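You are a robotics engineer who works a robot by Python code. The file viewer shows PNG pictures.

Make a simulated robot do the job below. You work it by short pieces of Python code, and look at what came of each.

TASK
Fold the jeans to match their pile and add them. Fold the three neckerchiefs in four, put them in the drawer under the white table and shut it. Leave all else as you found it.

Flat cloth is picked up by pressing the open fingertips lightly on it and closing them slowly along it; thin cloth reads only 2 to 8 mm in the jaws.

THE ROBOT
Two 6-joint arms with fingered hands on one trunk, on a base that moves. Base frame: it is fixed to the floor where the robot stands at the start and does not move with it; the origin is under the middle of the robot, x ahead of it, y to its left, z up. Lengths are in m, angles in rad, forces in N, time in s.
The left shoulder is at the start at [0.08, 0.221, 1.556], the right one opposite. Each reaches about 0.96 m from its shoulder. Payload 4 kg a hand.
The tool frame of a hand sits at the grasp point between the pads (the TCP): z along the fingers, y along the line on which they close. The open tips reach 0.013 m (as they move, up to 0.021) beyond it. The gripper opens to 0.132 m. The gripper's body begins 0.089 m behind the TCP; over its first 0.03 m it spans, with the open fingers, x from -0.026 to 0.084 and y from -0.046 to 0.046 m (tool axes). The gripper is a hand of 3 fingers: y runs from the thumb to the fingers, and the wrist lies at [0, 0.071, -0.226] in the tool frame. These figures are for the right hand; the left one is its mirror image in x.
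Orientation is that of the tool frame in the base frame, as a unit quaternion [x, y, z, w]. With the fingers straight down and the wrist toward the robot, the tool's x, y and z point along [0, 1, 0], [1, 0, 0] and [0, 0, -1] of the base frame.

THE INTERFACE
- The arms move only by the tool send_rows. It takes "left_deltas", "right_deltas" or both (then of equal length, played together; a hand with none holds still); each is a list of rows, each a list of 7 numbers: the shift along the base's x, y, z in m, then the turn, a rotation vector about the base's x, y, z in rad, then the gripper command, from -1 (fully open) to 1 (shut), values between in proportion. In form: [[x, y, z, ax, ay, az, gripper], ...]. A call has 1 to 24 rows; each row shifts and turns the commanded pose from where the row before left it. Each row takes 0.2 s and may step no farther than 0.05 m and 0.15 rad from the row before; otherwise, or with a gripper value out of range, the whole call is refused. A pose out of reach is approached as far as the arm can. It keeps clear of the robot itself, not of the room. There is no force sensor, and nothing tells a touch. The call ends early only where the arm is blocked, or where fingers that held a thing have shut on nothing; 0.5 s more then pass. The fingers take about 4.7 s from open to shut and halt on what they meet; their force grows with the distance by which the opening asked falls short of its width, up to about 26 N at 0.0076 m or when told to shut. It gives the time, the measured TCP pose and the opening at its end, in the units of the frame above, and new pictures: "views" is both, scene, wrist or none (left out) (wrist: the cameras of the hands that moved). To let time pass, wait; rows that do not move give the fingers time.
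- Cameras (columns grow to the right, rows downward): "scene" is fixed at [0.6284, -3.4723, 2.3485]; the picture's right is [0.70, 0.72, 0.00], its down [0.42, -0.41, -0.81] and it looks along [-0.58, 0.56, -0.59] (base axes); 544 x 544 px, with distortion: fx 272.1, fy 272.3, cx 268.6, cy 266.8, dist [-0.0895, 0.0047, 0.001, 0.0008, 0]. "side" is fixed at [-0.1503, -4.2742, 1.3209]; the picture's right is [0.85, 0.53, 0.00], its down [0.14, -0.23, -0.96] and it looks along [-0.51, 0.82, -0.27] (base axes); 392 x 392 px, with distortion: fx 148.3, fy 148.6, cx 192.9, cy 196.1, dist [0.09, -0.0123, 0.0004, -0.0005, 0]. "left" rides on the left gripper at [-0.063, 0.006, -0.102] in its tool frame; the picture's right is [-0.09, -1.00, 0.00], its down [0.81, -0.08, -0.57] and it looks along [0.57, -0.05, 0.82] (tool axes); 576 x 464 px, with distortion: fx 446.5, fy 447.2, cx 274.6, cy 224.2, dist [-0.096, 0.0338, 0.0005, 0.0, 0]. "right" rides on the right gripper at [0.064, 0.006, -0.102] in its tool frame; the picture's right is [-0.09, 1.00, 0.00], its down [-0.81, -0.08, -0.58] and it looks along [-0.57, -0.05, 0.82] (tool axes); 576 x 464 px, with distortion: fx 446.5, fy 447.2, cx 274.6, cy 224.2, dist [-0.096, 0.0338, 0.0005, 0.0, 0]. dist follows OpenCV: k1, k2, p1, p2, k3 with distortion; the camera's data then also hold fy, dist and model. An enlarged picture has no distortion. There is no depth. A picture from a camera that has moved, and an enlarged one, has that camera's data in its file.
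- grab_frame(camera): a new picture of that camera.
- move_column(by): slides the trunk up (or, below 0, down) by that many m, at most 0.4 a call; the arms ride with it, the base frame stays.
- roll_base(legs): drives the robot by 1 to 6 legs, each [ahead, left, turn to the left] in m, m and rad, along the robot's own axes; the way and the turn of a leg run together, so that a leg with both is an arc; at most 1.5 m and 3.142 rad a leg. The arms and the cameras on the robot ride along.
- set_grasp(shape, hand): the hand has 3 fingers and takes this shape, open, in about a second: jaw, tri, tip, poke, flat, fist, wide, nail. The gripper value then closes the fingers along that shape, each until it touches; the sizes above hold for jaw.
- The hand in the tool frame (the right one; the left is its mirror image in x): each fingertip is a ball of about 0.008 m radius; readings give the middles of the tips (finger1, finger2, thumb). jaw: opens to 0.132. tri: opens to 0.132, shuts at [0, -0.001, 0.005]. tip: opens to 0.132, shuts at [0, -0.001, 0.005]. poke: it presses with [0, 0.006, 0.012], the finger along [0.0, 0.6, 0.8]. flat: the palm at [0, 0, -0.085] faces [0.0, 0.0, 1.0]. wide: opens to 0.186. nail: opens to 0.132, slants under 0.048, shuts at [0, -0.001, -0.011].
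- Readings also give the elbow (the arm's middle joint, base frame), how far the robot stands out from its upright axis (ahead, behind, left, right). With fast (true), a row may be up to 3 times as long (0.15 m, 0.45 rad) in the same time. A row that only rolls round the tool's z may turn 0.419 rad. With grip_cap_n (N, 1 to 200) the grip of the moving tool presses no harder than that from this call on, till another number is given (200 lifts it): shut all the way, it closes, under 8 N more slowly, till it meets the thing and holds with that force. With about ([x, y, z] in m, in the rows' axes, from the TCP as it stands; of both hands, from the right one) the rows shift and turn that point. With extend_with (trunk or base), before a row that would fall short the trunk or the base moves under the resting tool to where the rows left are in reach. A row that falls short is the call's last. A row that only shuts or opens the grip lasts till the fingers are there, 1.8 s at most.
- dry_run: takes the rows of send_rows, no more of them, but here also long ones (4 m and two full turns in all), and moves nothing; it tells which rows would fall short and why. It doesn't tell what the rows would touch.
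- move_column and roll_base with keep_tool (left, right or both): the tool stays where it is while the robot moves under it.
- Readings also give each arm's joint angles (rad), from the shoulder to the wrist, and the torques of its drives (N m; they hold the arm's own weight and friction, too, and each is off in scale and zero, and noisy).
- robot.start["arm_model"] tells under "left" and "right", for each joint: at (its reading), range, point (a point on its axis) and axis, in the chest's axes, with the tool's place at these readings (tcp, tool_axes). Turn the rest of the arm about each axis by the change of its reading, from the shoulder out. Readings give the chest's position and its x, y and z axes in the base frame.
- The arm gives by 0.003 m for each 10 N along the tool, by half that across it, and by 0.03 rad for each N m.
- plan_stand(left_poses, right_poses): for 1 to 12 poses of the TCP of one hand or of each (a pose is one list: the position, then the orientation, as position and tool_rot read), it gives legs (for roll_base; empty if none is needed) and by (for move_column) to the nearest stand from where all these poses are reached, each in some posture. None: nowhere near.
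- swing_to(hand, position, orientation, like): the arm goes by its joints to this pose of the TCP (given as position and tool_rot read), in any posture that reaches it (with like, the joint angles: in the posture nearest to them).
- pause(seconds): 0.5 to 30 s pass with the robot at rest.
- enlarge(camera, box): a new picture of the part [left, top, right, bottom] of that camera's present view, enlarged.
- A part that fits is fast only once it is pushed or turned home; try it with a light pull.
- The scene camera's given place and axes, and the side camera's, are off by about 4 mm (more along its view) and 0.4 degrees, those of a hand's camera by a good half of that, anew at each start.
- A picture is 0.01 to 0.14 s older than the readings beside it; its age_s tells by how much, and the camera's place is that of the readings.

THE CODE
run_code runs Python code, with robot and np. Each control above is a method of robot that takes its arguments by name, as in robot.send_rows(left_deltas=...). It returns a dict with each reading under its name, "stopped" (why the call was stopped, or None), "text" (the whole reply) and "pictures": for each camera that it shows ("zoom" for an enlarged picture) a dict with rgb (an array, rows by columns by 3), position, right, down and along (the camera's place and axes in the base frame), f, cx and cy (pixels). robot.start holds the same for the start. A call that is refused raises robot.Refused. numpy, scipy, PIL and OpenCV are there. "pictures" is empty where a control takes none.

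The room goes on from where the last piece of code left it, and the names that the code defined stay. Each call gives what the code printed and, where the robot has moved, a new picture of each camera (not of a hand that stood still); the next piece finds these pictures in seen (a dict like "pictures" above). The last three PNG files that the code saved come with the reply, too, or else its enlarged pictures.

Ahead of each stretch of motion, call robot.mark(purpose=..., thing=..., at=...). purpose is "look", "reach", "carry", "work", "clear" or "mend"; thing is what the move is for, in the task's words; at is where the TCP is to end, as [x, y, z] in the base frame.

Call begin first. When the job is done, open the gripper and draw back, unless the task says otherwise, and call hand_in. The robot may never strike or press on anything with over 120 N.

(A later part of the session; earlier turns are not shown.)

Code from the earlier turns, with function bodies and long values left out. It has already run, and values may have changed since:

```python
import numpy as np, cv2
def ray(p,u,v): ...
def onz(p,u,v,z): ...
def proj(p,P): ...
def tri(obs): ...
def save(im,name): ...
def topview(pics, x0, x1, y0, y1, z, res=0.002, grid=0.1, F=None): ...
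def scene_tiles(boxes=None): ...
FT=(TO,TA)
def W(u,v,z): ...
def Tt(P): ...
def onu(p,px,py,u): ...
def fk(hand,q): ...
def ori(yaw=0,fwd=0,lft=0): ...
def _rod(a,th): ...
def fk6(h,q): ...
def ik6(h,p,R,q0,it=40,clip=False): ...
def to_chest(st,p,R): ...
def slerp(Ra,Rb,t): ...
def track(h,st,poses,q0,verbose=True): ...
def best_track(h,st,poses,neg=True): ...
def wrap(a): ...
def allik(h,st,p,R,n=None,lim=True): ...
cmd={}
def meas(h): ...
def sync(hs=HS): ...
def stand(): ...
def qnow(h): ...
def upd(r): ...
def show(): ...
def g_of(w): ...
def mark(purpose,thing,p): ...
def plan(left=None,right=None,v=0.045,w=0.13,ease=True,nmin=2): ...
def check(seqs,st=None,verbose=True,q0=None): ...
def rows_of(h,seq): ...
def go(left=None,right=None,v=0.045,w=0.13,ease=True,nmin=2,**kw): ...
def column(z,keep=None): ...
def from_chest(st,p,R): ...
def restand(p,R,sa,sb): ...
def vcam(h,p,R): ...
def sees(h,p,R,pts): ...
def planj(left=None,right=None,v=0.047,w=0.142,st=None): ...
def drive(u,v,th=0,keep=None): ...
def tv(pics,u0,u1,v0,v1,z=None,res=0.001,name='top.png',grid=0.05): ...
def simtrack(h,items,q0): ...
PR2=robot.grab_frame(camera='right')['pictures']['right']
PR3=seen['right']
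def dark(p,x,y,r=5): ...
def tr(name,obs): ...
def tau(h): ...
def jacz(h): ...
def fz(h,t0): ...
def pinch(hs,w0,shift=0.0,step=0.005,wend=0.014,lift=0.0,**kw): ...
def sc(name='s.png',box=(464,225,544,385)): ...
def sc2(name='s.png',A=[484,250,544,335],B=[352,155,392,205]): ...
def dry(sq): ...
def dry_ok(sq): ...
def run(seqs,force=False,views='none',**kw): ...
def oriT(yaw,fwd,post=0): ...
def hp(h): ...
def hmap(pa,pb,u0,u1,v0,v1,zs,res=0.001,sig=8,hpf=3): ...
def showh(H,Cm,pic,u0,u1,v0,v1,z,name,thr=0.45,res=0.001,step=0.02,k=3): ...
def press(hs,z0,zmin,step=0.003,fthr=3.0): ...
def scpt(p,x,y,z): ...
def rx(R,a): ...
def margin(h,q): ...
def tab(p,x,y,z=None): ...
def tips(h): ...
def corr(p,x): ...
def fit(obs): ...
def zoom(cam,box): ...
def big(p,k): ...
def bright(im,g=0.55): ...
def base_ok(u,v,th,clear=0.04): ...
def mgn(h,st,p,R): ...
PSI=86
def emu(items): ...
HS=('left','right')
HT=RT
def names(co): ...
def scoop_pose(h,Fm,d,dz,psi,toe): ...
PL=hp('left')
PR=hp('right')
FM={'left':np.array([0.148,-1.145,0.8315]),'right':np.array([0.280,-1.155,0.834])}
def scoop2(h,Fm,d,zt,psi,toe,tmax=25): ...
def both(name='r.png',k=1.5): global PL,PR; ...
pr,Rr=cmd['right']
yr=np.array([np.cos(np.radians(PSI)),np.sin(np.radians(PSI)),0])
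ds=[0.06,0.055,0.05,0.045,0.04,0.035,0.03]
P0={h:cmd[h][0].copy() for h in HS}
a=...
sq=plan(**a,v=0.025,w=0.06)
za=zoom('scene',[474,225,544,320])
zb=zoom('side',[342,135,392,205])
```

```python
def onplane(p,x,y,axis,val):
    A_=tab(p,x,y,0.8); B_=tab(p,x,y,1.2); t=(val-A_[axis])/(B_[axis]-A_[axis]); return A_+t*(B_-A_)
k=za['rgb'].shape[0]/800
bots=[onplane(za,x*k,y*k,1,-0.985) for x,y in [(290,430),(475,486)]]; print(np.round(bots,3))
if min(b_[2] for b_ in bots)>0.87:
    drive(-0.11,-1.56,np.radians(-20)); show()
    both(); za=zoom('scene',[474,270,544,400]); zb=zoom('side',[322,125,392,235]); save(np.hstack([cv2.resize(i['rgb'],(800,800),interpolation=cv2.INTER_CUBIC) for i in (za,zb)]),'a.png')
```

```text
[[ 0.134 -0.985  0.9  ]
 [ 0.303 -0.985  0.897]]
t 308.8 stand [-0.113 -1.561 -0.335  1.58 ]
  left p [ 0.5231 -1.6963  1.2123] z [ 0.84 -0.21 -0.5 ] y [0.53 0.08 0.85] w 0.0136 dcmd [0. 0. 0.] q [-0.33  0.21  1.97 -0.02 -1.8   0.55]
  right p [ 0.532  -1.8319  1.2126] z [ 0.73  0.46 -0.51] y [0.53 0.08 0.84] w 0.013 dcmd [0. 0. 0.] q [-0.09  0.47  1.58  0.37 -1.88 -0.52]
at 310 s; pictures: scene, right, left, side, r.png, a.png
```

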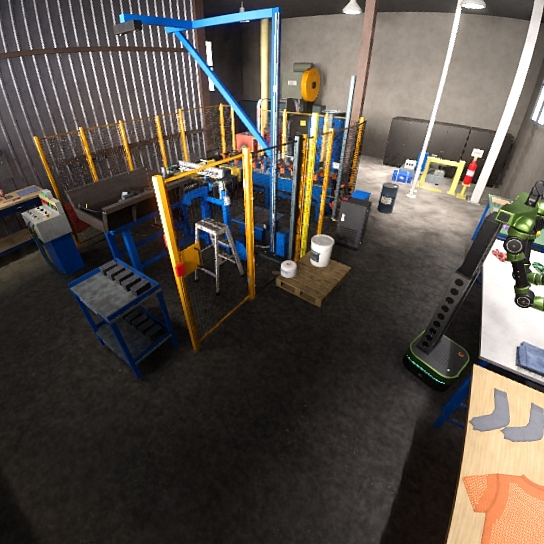

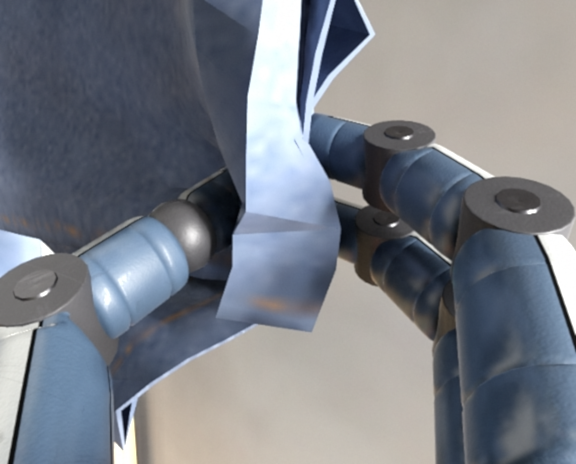

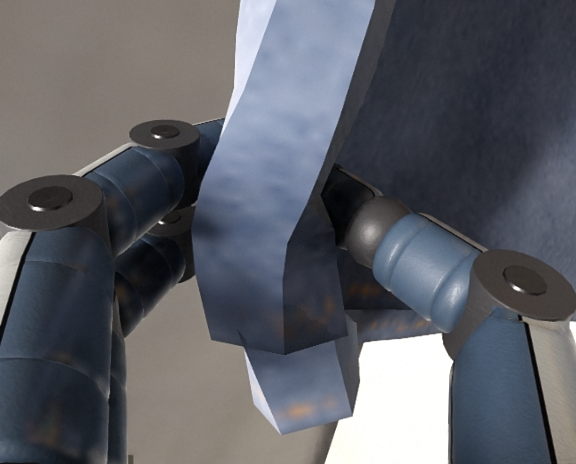

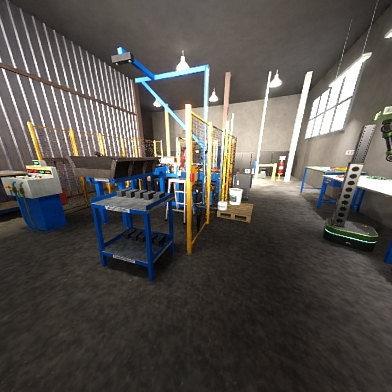

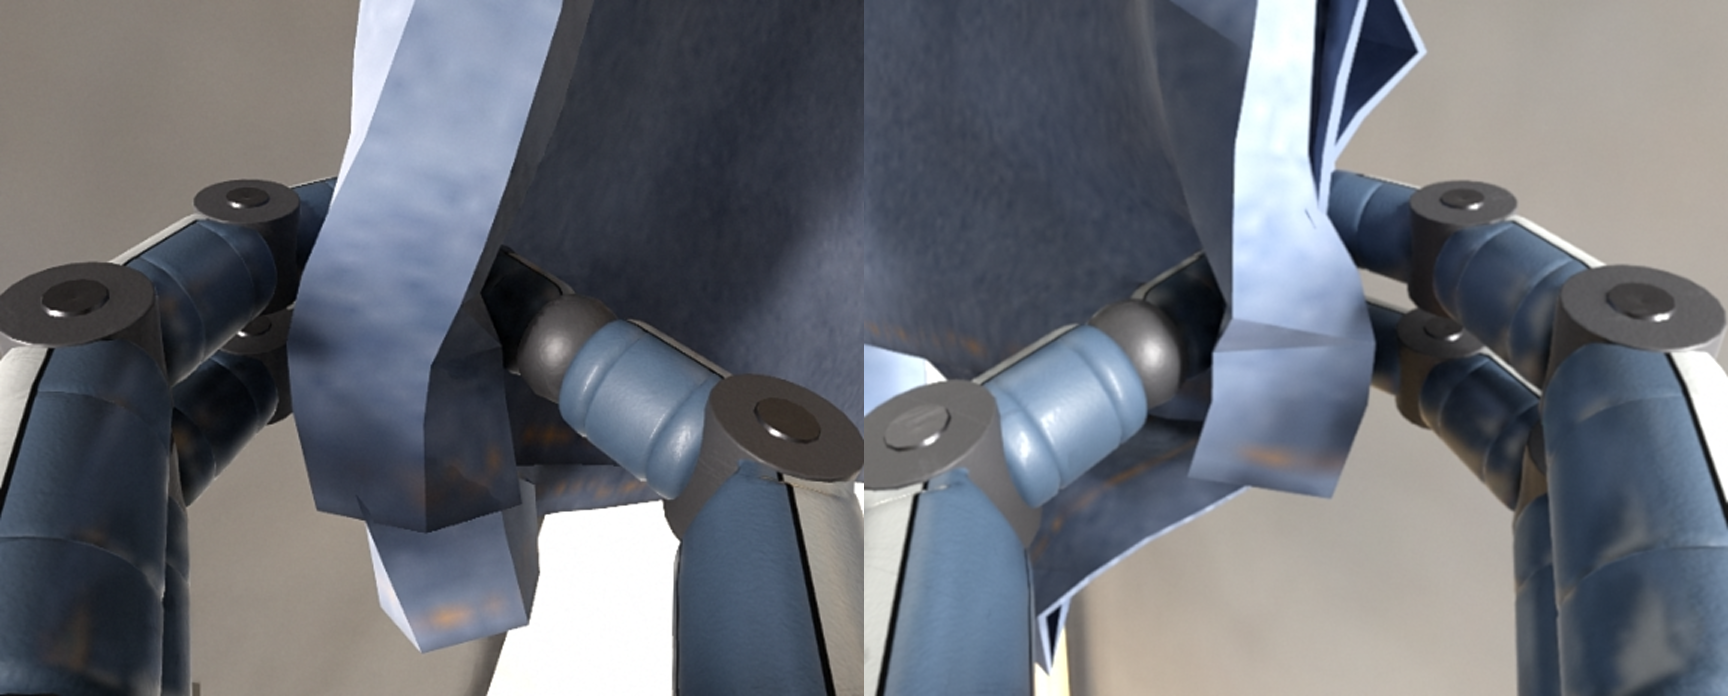

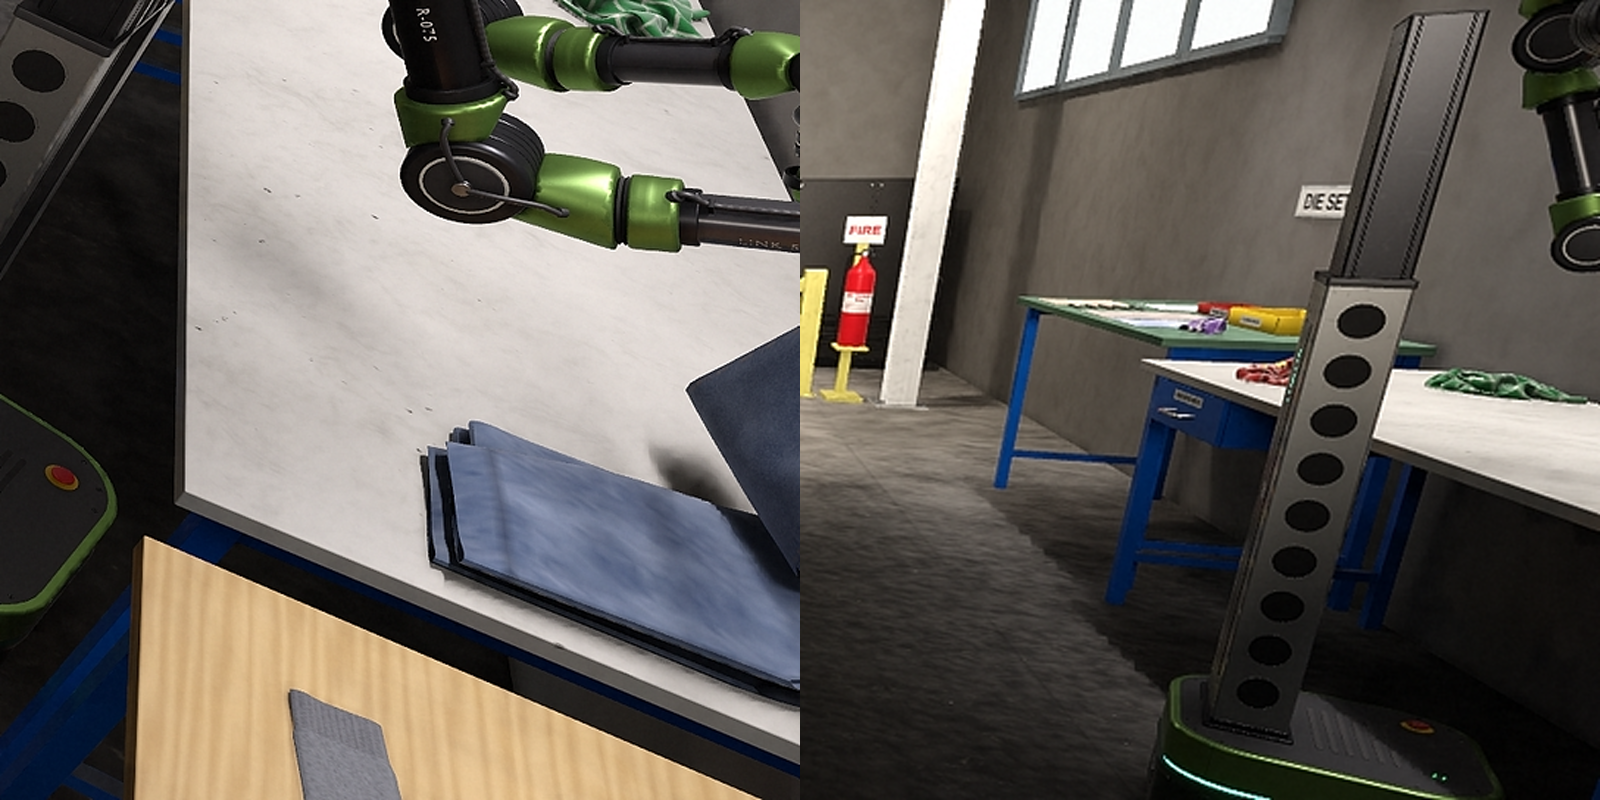

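```python
k=za['rgb'].shape[0]/800
print('bottom left corner',[tab(za,688*k,383*k,z).round(3) for z in (0.89,0.90,0.91)])
VL=-1.776; VR=-1.911
def dr(u,z,t): return {'left':(np.array([u+0.005,VL,z]),HT('left',0,t,20),1.0),'right':(np.array([u-0.005,VR,z]),HT('right',0,t,20),1.0)}
def drw(pts): 
    ds=[dr(*p) for p in pts]; return {h:[d[h] for d in ds] for h in HS}
sq=plan(**drw([(0.64,1.185,58)]),v=0.02,w=0.05); check(sq); run(sq); show()
both(); za=zoom('scene',[494,310,544,400]); save(big(za,2)['rgb'],'a.png')
```

```text
bottom left corner [array([ 0.51 , -1.558,  0.89 ]), array([ 0.502, -1.573,  0.9  ]), array([ 0.495, -1.588,  0.91 ])]
check left rows 9 margin 0.23 at row 0 joint 4 wrist 1.52 elbow z 1.23 dq 0.09 q_end [-0.27  0.55  1.35  0.06 -1.52  0.34]
check right rows 9 margin 0.15 at row 0 joint 4 wrist 1.55 elbow z 1.27 dq 0.09 q_end [-0.03  0.77  0.97  0.34 -1.55 -0.55]
t 312.5 stand [-0.113 -1.561 -0.335  1.58 ]
  left p [ 0.6451 -1.7764  1.1845] z [ 0.8  -0.34 -0.5 ] y [ 0.53 -0.    0.85] w 0.0136 dcmd [ 0.1 -0.4 -0.5] q [-0.26  0.53  1.4   0.06 -1.55  0.35]
  right p [ 0.6351 -1.9112  1.185 ] z [ 0.8   0.34 -0.49] y [ 0.53 -0.    0.85] w 0.013 dcmd [ 0.1 -0.2  0. ] q [-0.03  0.74  1.03  0.34 -1.57 -0.54]
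at 315 s; pictures: scene, right, left, side, r.png, a.png
```

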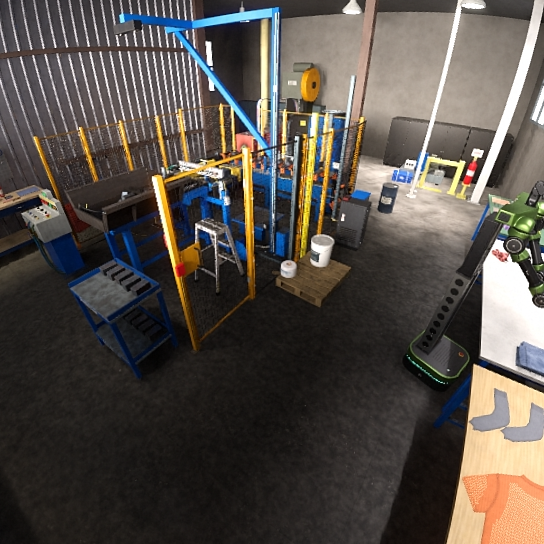

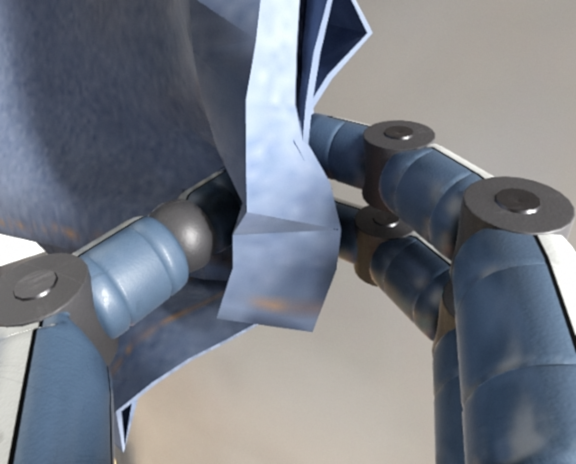

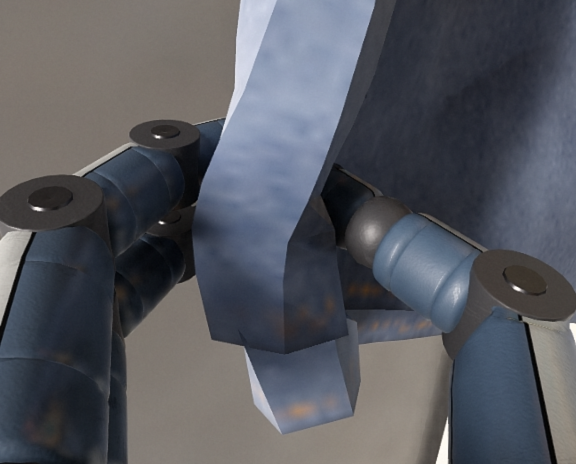

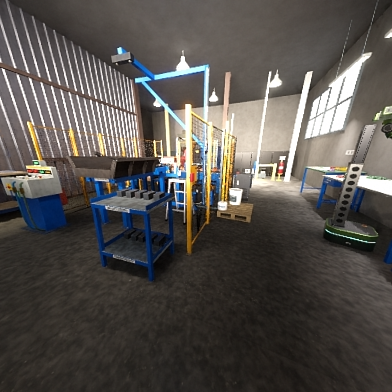

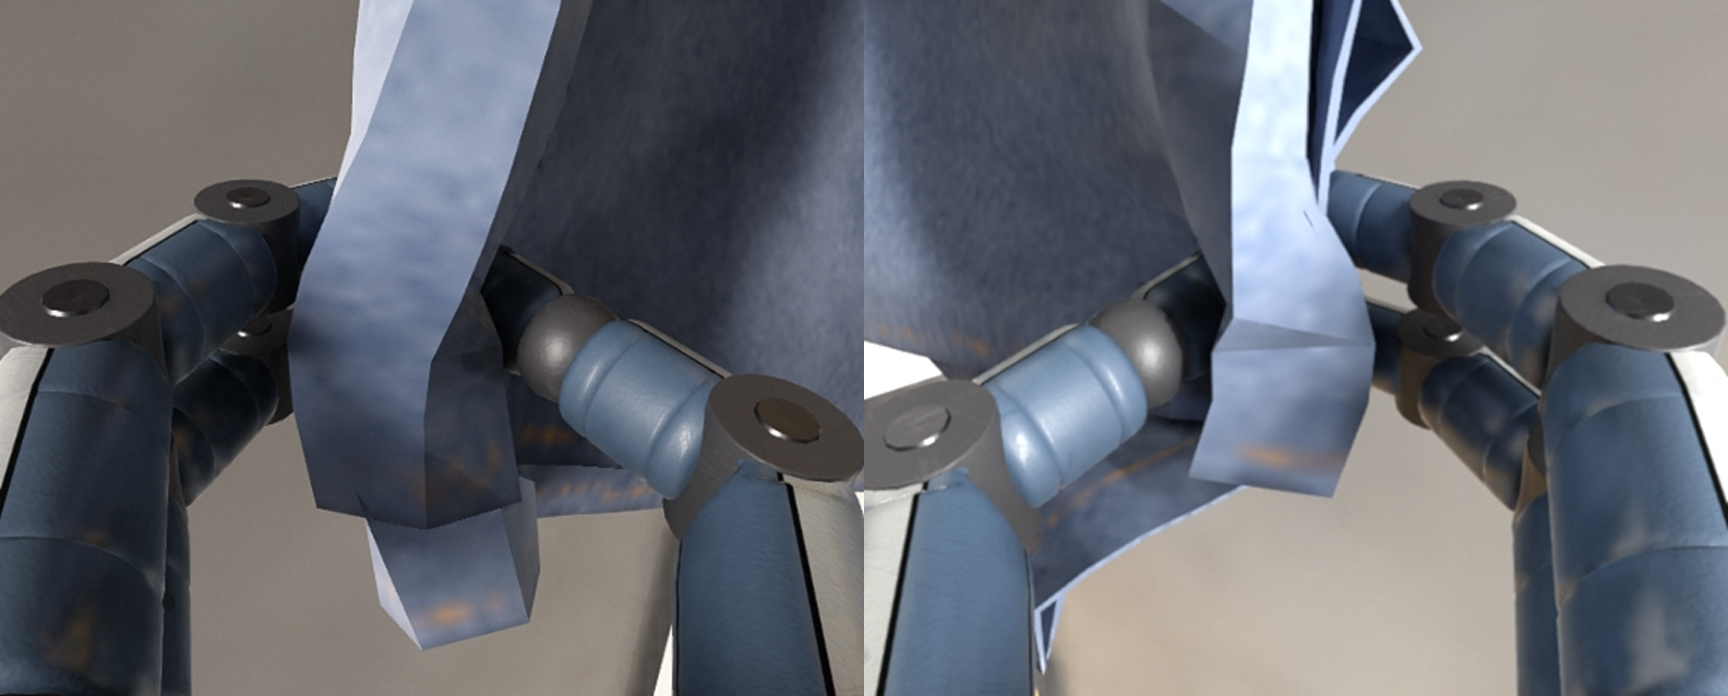

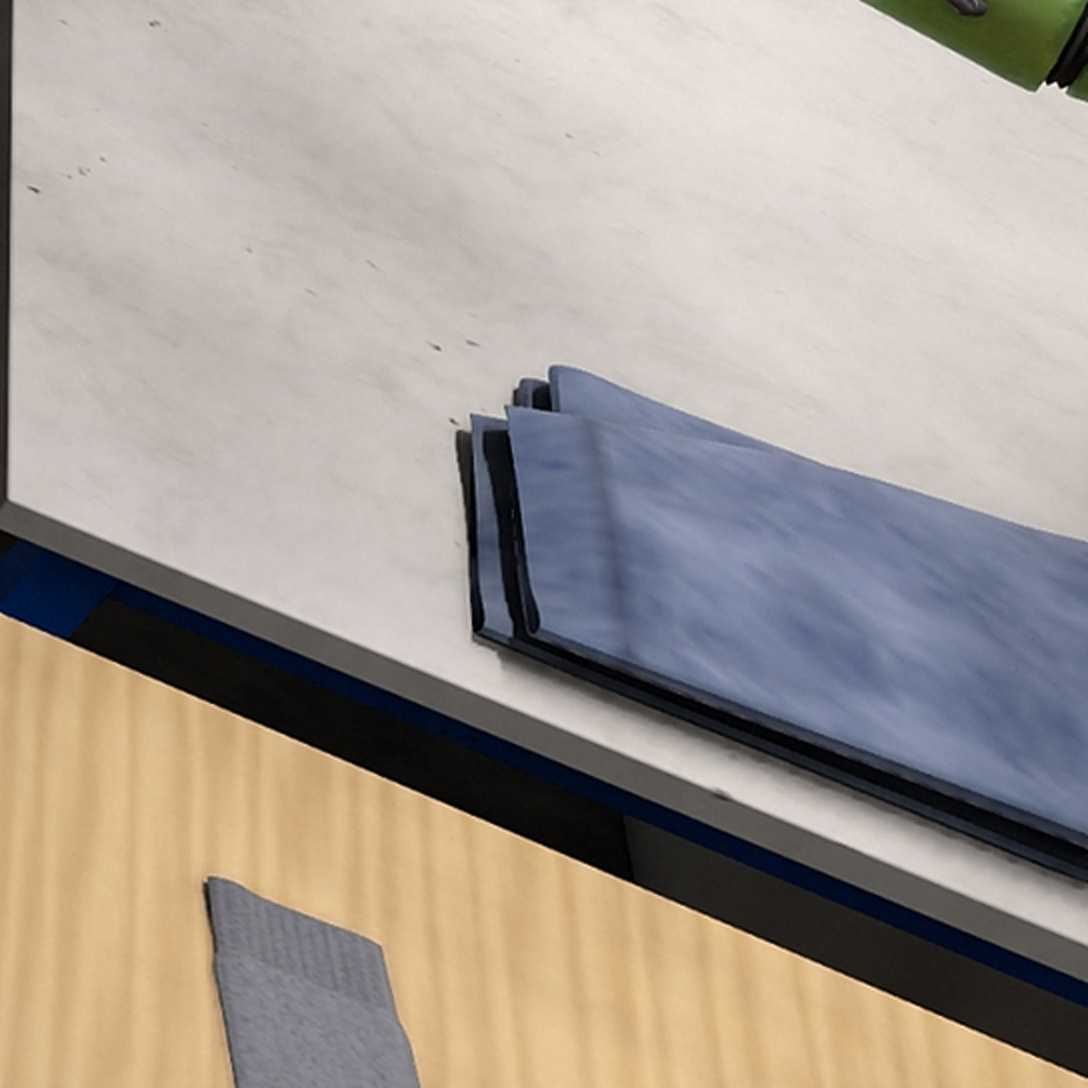

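```python
def dr2(u,z,t,vl,du,psi): return {'left':(np.array([u+du/2,vl,z]),HT('left',psi,t,20),1.0),'right':(np.array([u-du/2,vl-0.134,z]),HT('right',psi,t,20),1.0)}
def drw2(pts):
    ds=[dr2(*p) for p in pts]; return {h:[d[h] for d in ds] for h in HS}
sq=plan(**drw2([(0.645,1.178,58,-1.812,0.012,-2)]),v=0.012,w=0.05); run(sq)
sq=plan(**drw2([(0.635,1.145,57,-1.812,0.012,-2),(0.565,1.085,52,-1.806,0.013,-2),(0.46,1.01,46,-1.796,0.014,-2)]),v=0.016,w=0.05); check(sq); run(sq); show()
both(); za=zoom('scene',[494,310,544,400]); save(big(za,2)['rgb'],'a.png')
```

```text
check left rows 18 margin 0.57 at row 0 joint 4 wrist 1.39 elbow z 1.23 dq 0.06 q_end [-0.46  0.24  1.39  0.14 -1.4   0.51]
check right rows 18 margin 0.38 at row 17 joint 4 wrist 1.45 elbow z 1.24 dq 0.08 q_end [ 0.09  0.33  1.26  0.27 -1.63 -0.62]
t 326.5 stand [-0.113 -1.561 -0.335  1.58 ]
  left p [ 0.4661 -1.7965  1.0111] z [ 0.67 -0.36 -0.65] y [ 0.69 -0.02  0.72] w 0.0137 dcmd [-0.9 -0.5  1.1] q [-0.46  0.22  1.43  0.14 -1.41  0.52]
  right p [ 0.4524 -1.9304  1.0104] z [ 0.69  0.32 -0.65] y [ 0.69 -0.02  0.72] w 0.0128 dcmd [-0.6 -0.4  0.4] q [ 0.09  0.31  1.3   0.28 -1.64 -0.62]
at 328 s; pictures: scene, right, left, side, r.png, a.png
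```

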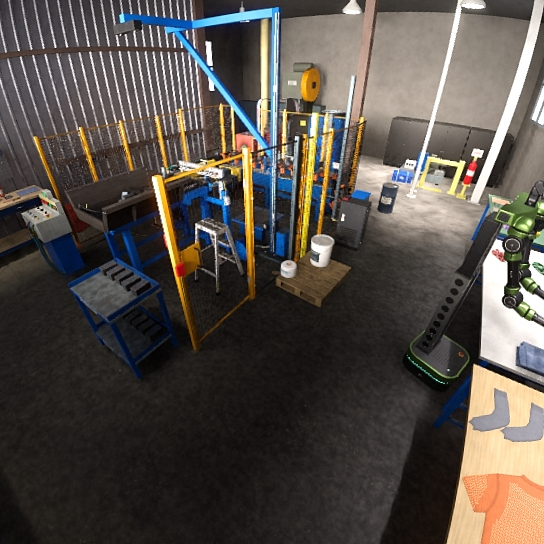

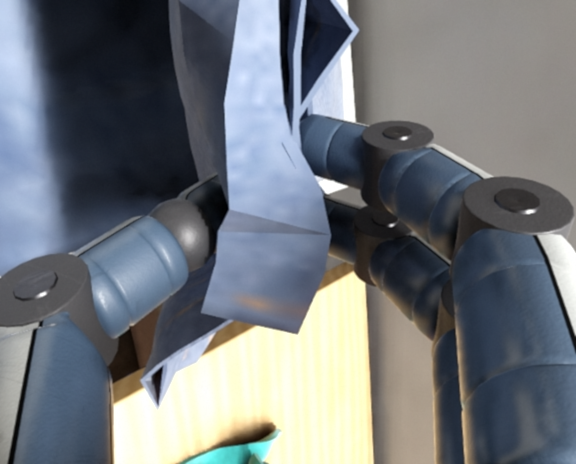

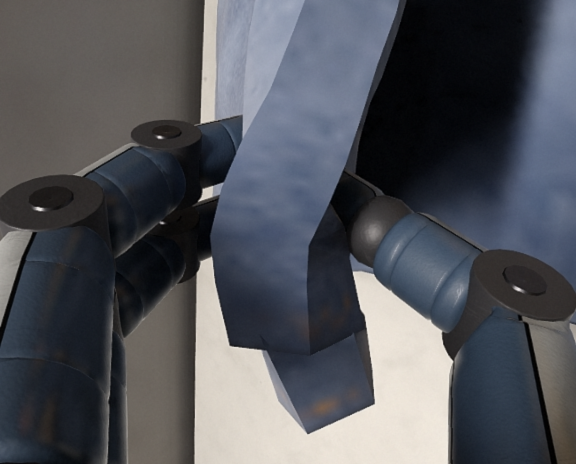

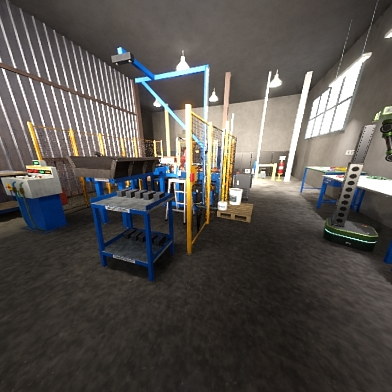

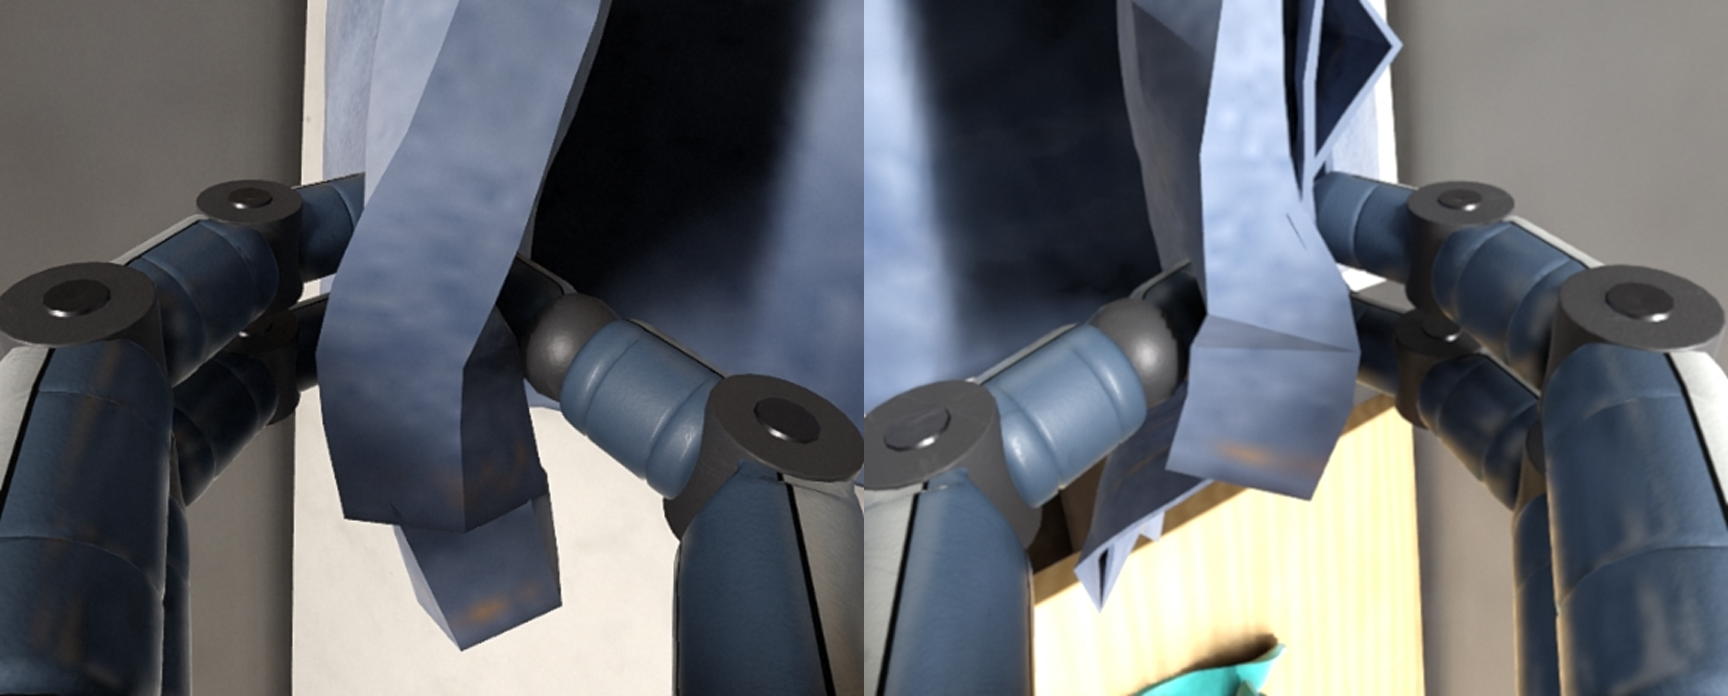

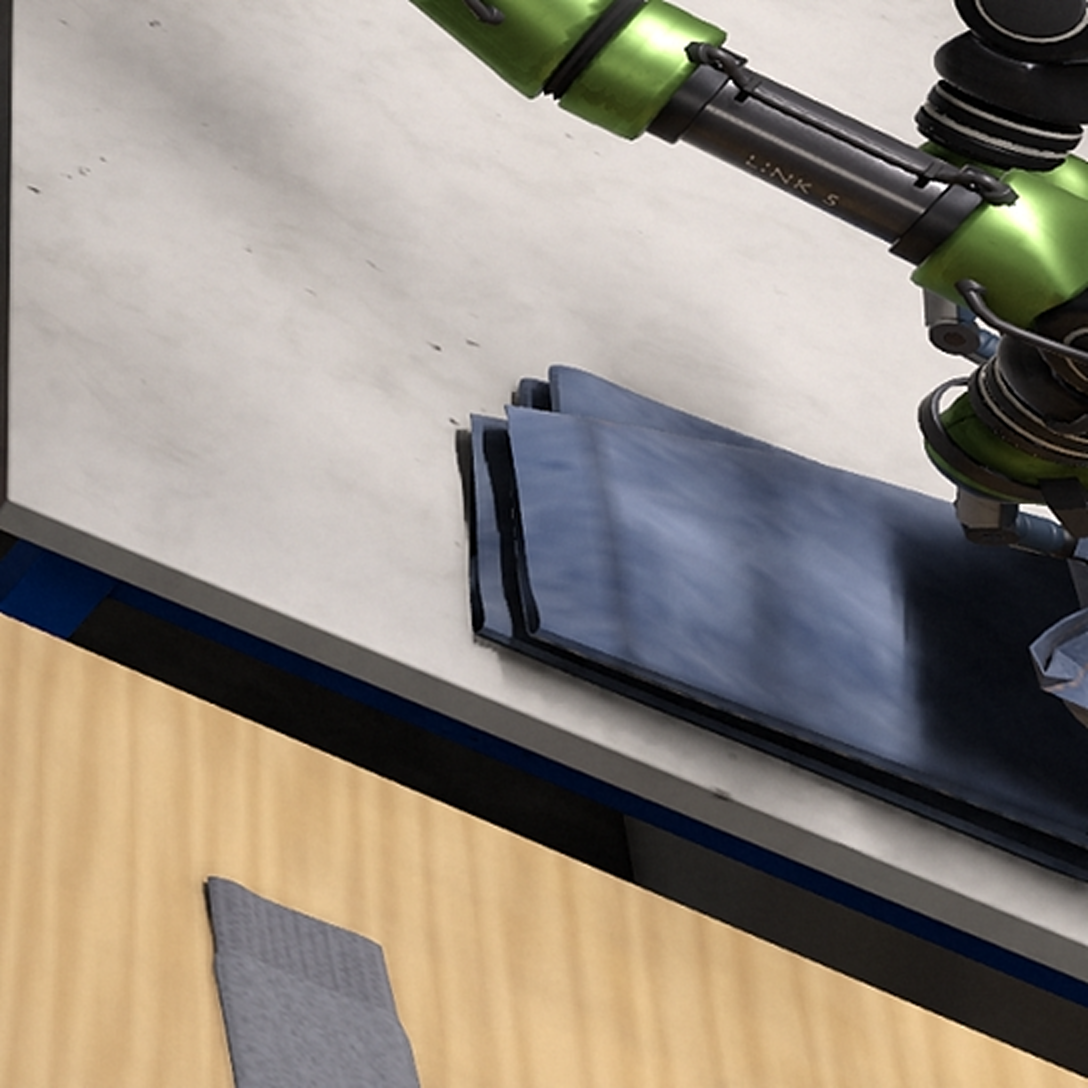

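```python
bl=big(PL,1.5); br=big(PR,1.5)
for x,y in [(326,20),(324,100),(324,170)]: print('L far',tab(bl,x,y,0.865).round(3))
for x,y in [(1375-864,30),(1380-864,140)]: print('R far',tab(br,x,y,0.865).round(3))
print('table back',tab(bl,305,100).round(3))
print('pile left edge',tab(bl,545,408,0.84).round(3),tab(bl,660,450,0.84).round(3))
im=np.hstack([topview([p],0.15,0.8,-2.1,-1.6,0.845,0.001,0.05,FT) for p in (PR2,PR3,PL)]); save(im,'top.png')
```

```text
L far [ 0.679 -1.894  0.865]
L far [ 0.678 -1.853  0.865]
L far [ 0.676 -1.817  0.865]
R far [ 0.684 -1.849  0.865]
R far [ 0.681 -1.907  0.865]
table back [ 0.778 -1.863  0.803]
pile left edge [ 0.539 -1.717  0.84 ] [ 0.482 -1.715  0.84 ]
at 328 s; pictures: top.png
```

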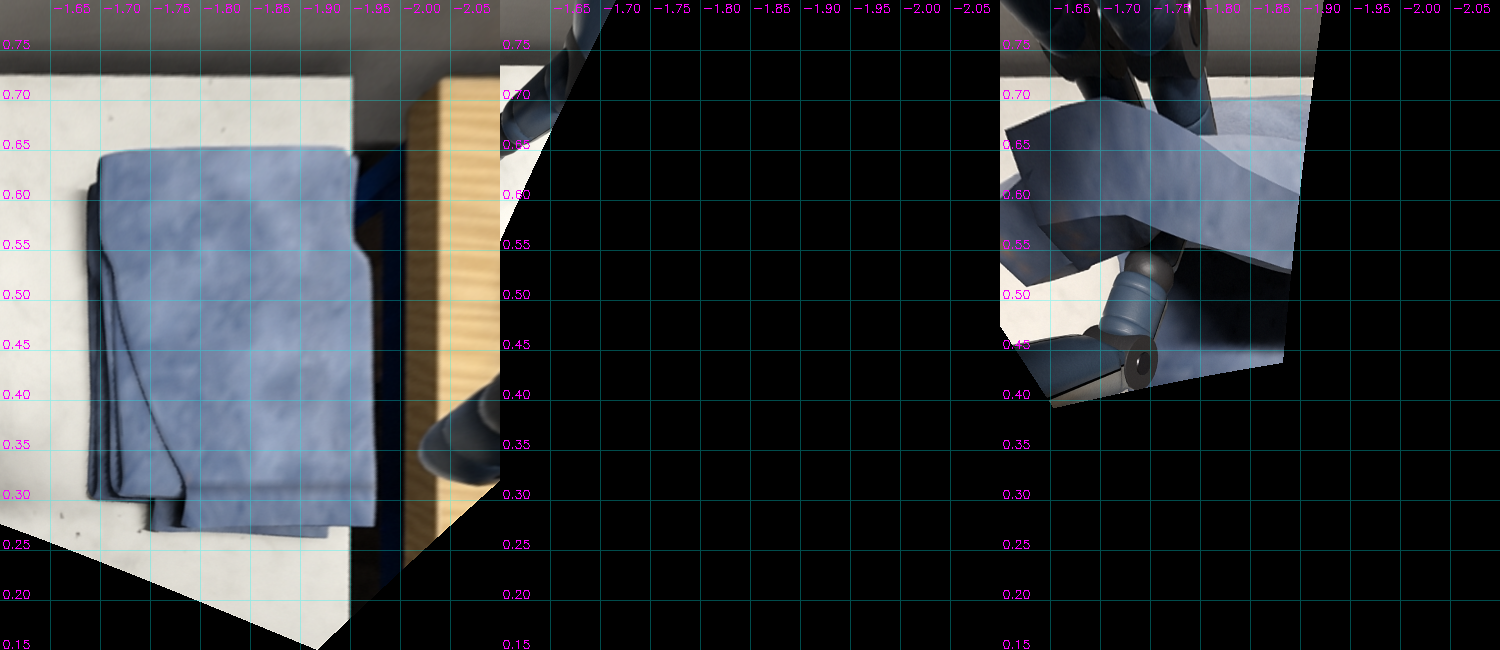

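```python
sq=plan(**drw2([(0.395,0.95,41,-1.783,0.015,-1),(0.358,0.90,37,-1.772,0.015,0),(0.347,0.874,35,-1.768,0.015,0)]),v=0.016,w=0.05); check(sq); run(sq); show()
both(); za=zoom('scene',[494,310,544,400]); save(big(za,2)['rgb'],'a.png')
for h in HS: print(h,[t.round(4) for t in tips(h)])
```

```text
check left rows 13 margin 0.61 at row 10 joint 1 wrist 1.19 elbow z 1.21 dq 0.04 q_end [-0.55  0.11  1.2   0.28 -1.19  0.59]
check right rows 13 margin 0.38 at row 1 joint 4 wrist 1.51 elbow z 1.22 dq 0.05 q_end [ 0.11  0.19  1.1   0.19 -1.51 -0.69]
t 330.8 stand [-0.113 -1.561 -0.335  1.58 ]
  left p [ 0.3544 -1.7689  0.8776] z [ 0.55 -0.34 -0.76] y [ 0.81 -0.    0.58] w 0.0142 dcmd [-0.1 -0.9  3.6] q [-0.56  0.09  1.24  0.26 -1.2   0.6 ]
  right p [ 0.3388 -1.9029  0.8765] z [ 0.55  0.35 -0.76] y [0.81 0.   0.58] w 0.013 dcmd [-0.7 -0.9  2.5] q [ 0.11  0.17  1.14  0.19 -1.52 -0.7 ]
left [array([ 0.3636, -1.7821,  0.8845]), array([ 0.3712, -1.7586,  0.879 ]), array([ 0.3454, -1.7695,  0.8699])]
right [array([ 0.3475, -1.8904,  0.8836]), array([ 0.3528, -1.9129,  0.8769]), array([ 0.3305, -1.9022,  0.8685])]
at 333 s; pictures: scene, right, left, side, r.png, a.png
```

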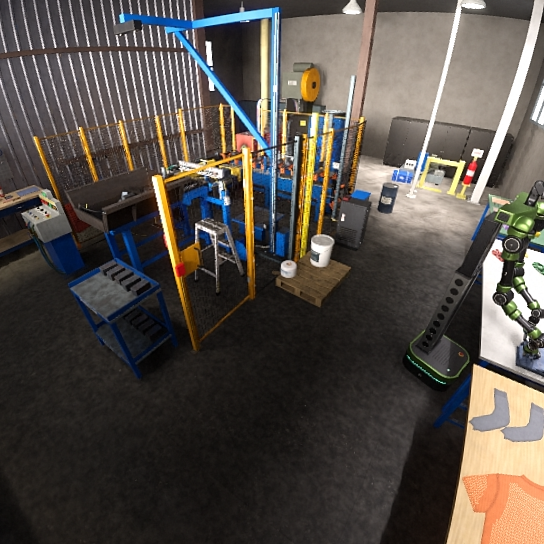

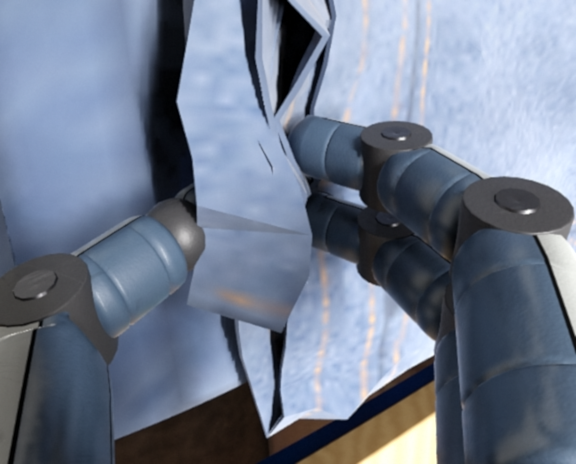

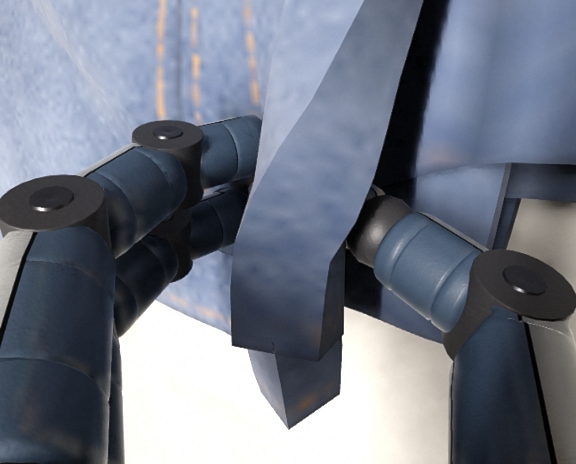

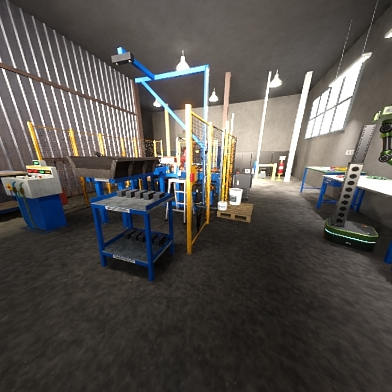

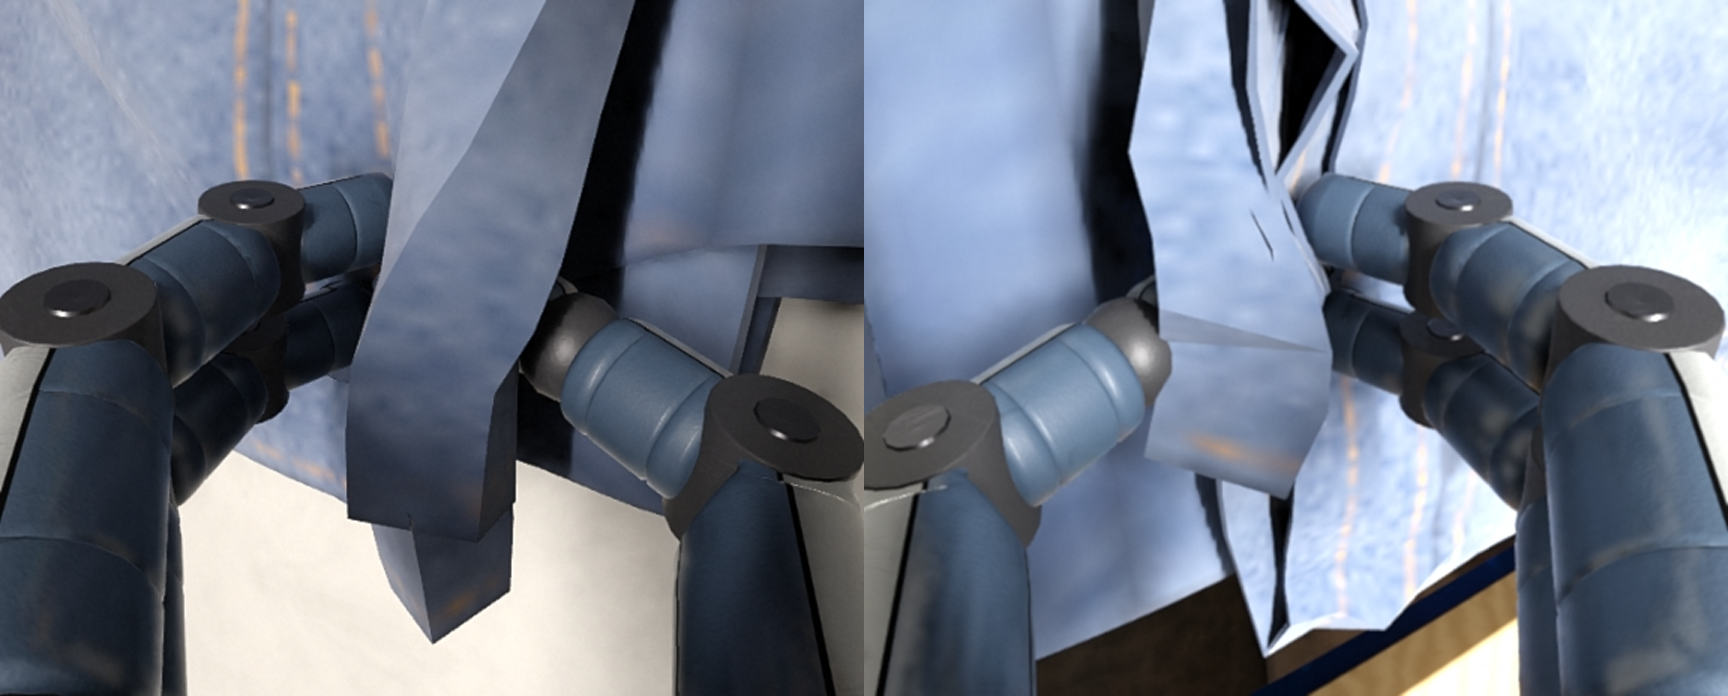

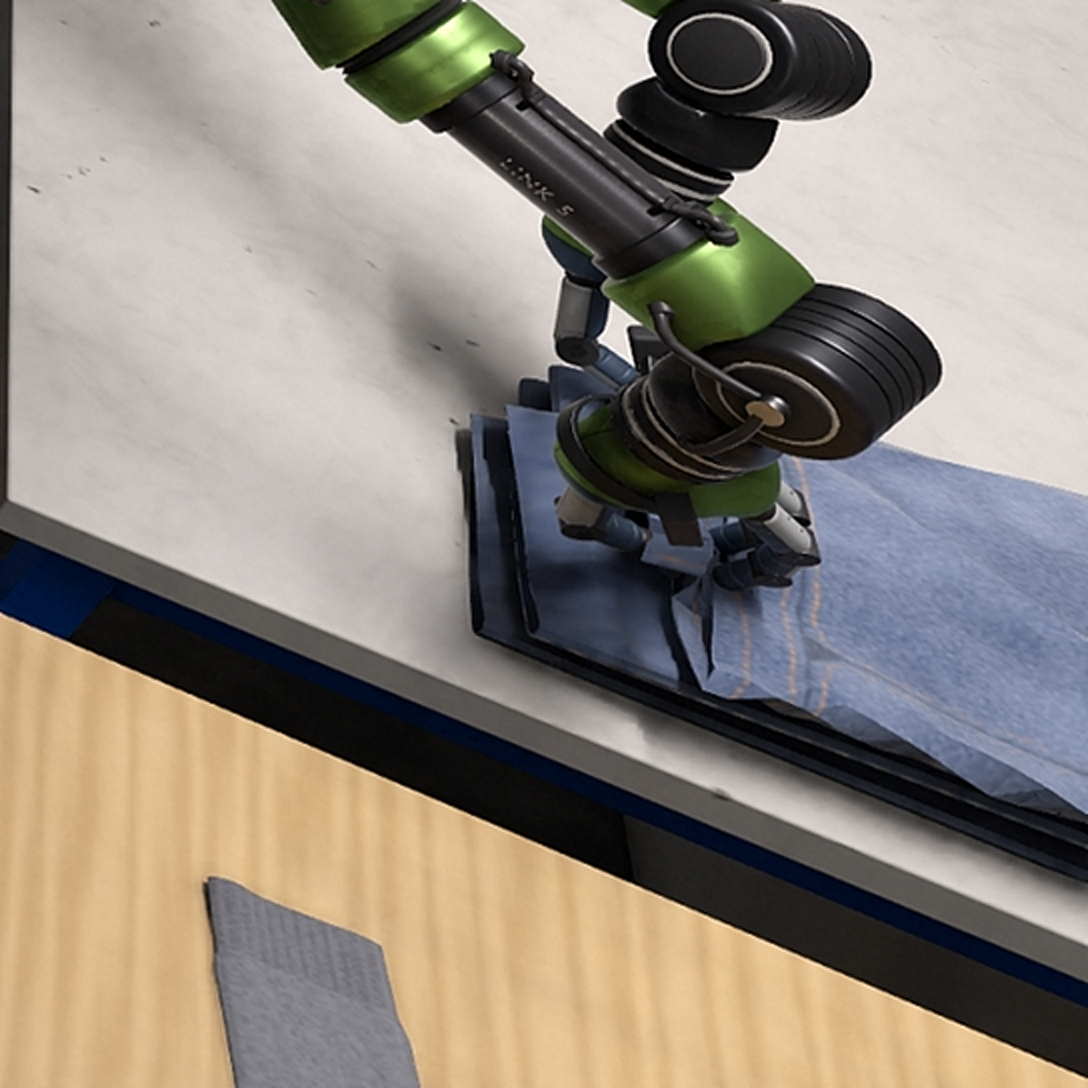

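```python
sq=plan(**drw2([(0.335,0.875,35,-1.769,0.015,0)]),v=0.006,w=0.05); run(sq)
mark('clear','jeans',(0.24,-1.84,0.96))
sq={}
for h in HS:
    p,R=cmd[h]; s=[]
    for k,w in enumerate([0.02,0.026,0.032,0.038,0.044,0.05]):
        s.append((p+np.array([-0.0025*(k+1),0,0.0012*(k+1)]),R,g_of(w)))
    q=s[-1][0]
    for d,dz in [(0.008,0.001),(0.02,0.003),(0.035,0.008),(0.052,0.02),(0.07,0.04),(0.085,0.065),(0.09,0.08)]:
        s.append((q+np.array([-d,0,dz]),R,g_of(0.06)))
    sq[h]=s
check(sq); run(sq); show()
both(); za=zoom('scene',[494,310,544,400]); save(big(za,2)['rgb'],'a.png')
im=np.hstack([topview([p],0.15,0.8,-2.1,-1.6,0.865,0.001,0.05,FT) for p in (PL,PR,za)]); save(im,'top.png')
```

```text
check left rows 13 margin 0.39 at row 12 joint 1 wrist 1.19 elbow z 1.20 dq 0.10 q_end [-0.82 -0.11  1.71  0.22 -1.41  0.93]
check right rows 13 margin 0.16 at row 12 joint 4 wrist 1.54 elbow z 1.20 dq 0.12 q_end [ 0.27 -0.15  1.75  0.16 -1.85 -0.79]
t 342.0 stand [-0.113 -1.561 -0.335  1.58 ]
  left p [ 0.2369 -1.7693  0.9634] z [ 0.54 -0.34 -0.77] y [ 0.82 -0.    0.58] w 0.0601 dcmd [-0.6 -0.3  1.2] q [-0.83 -0.12  1.73  0.21 -1.4   0.93]
  right p [ 0.2226 -1.9031  0.9625] z [ 0.54  0.35 -0.77] y [ 0.82 -0.    0.58] w 0.0598 dcmd [ 0.1 -0.1  0.3] q [ 0.26 -0.16  1.76  0.16 -1.85 -0.79]
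at 342 s; pictures: scene, right, left, side, r.png, a.png, top.png
```

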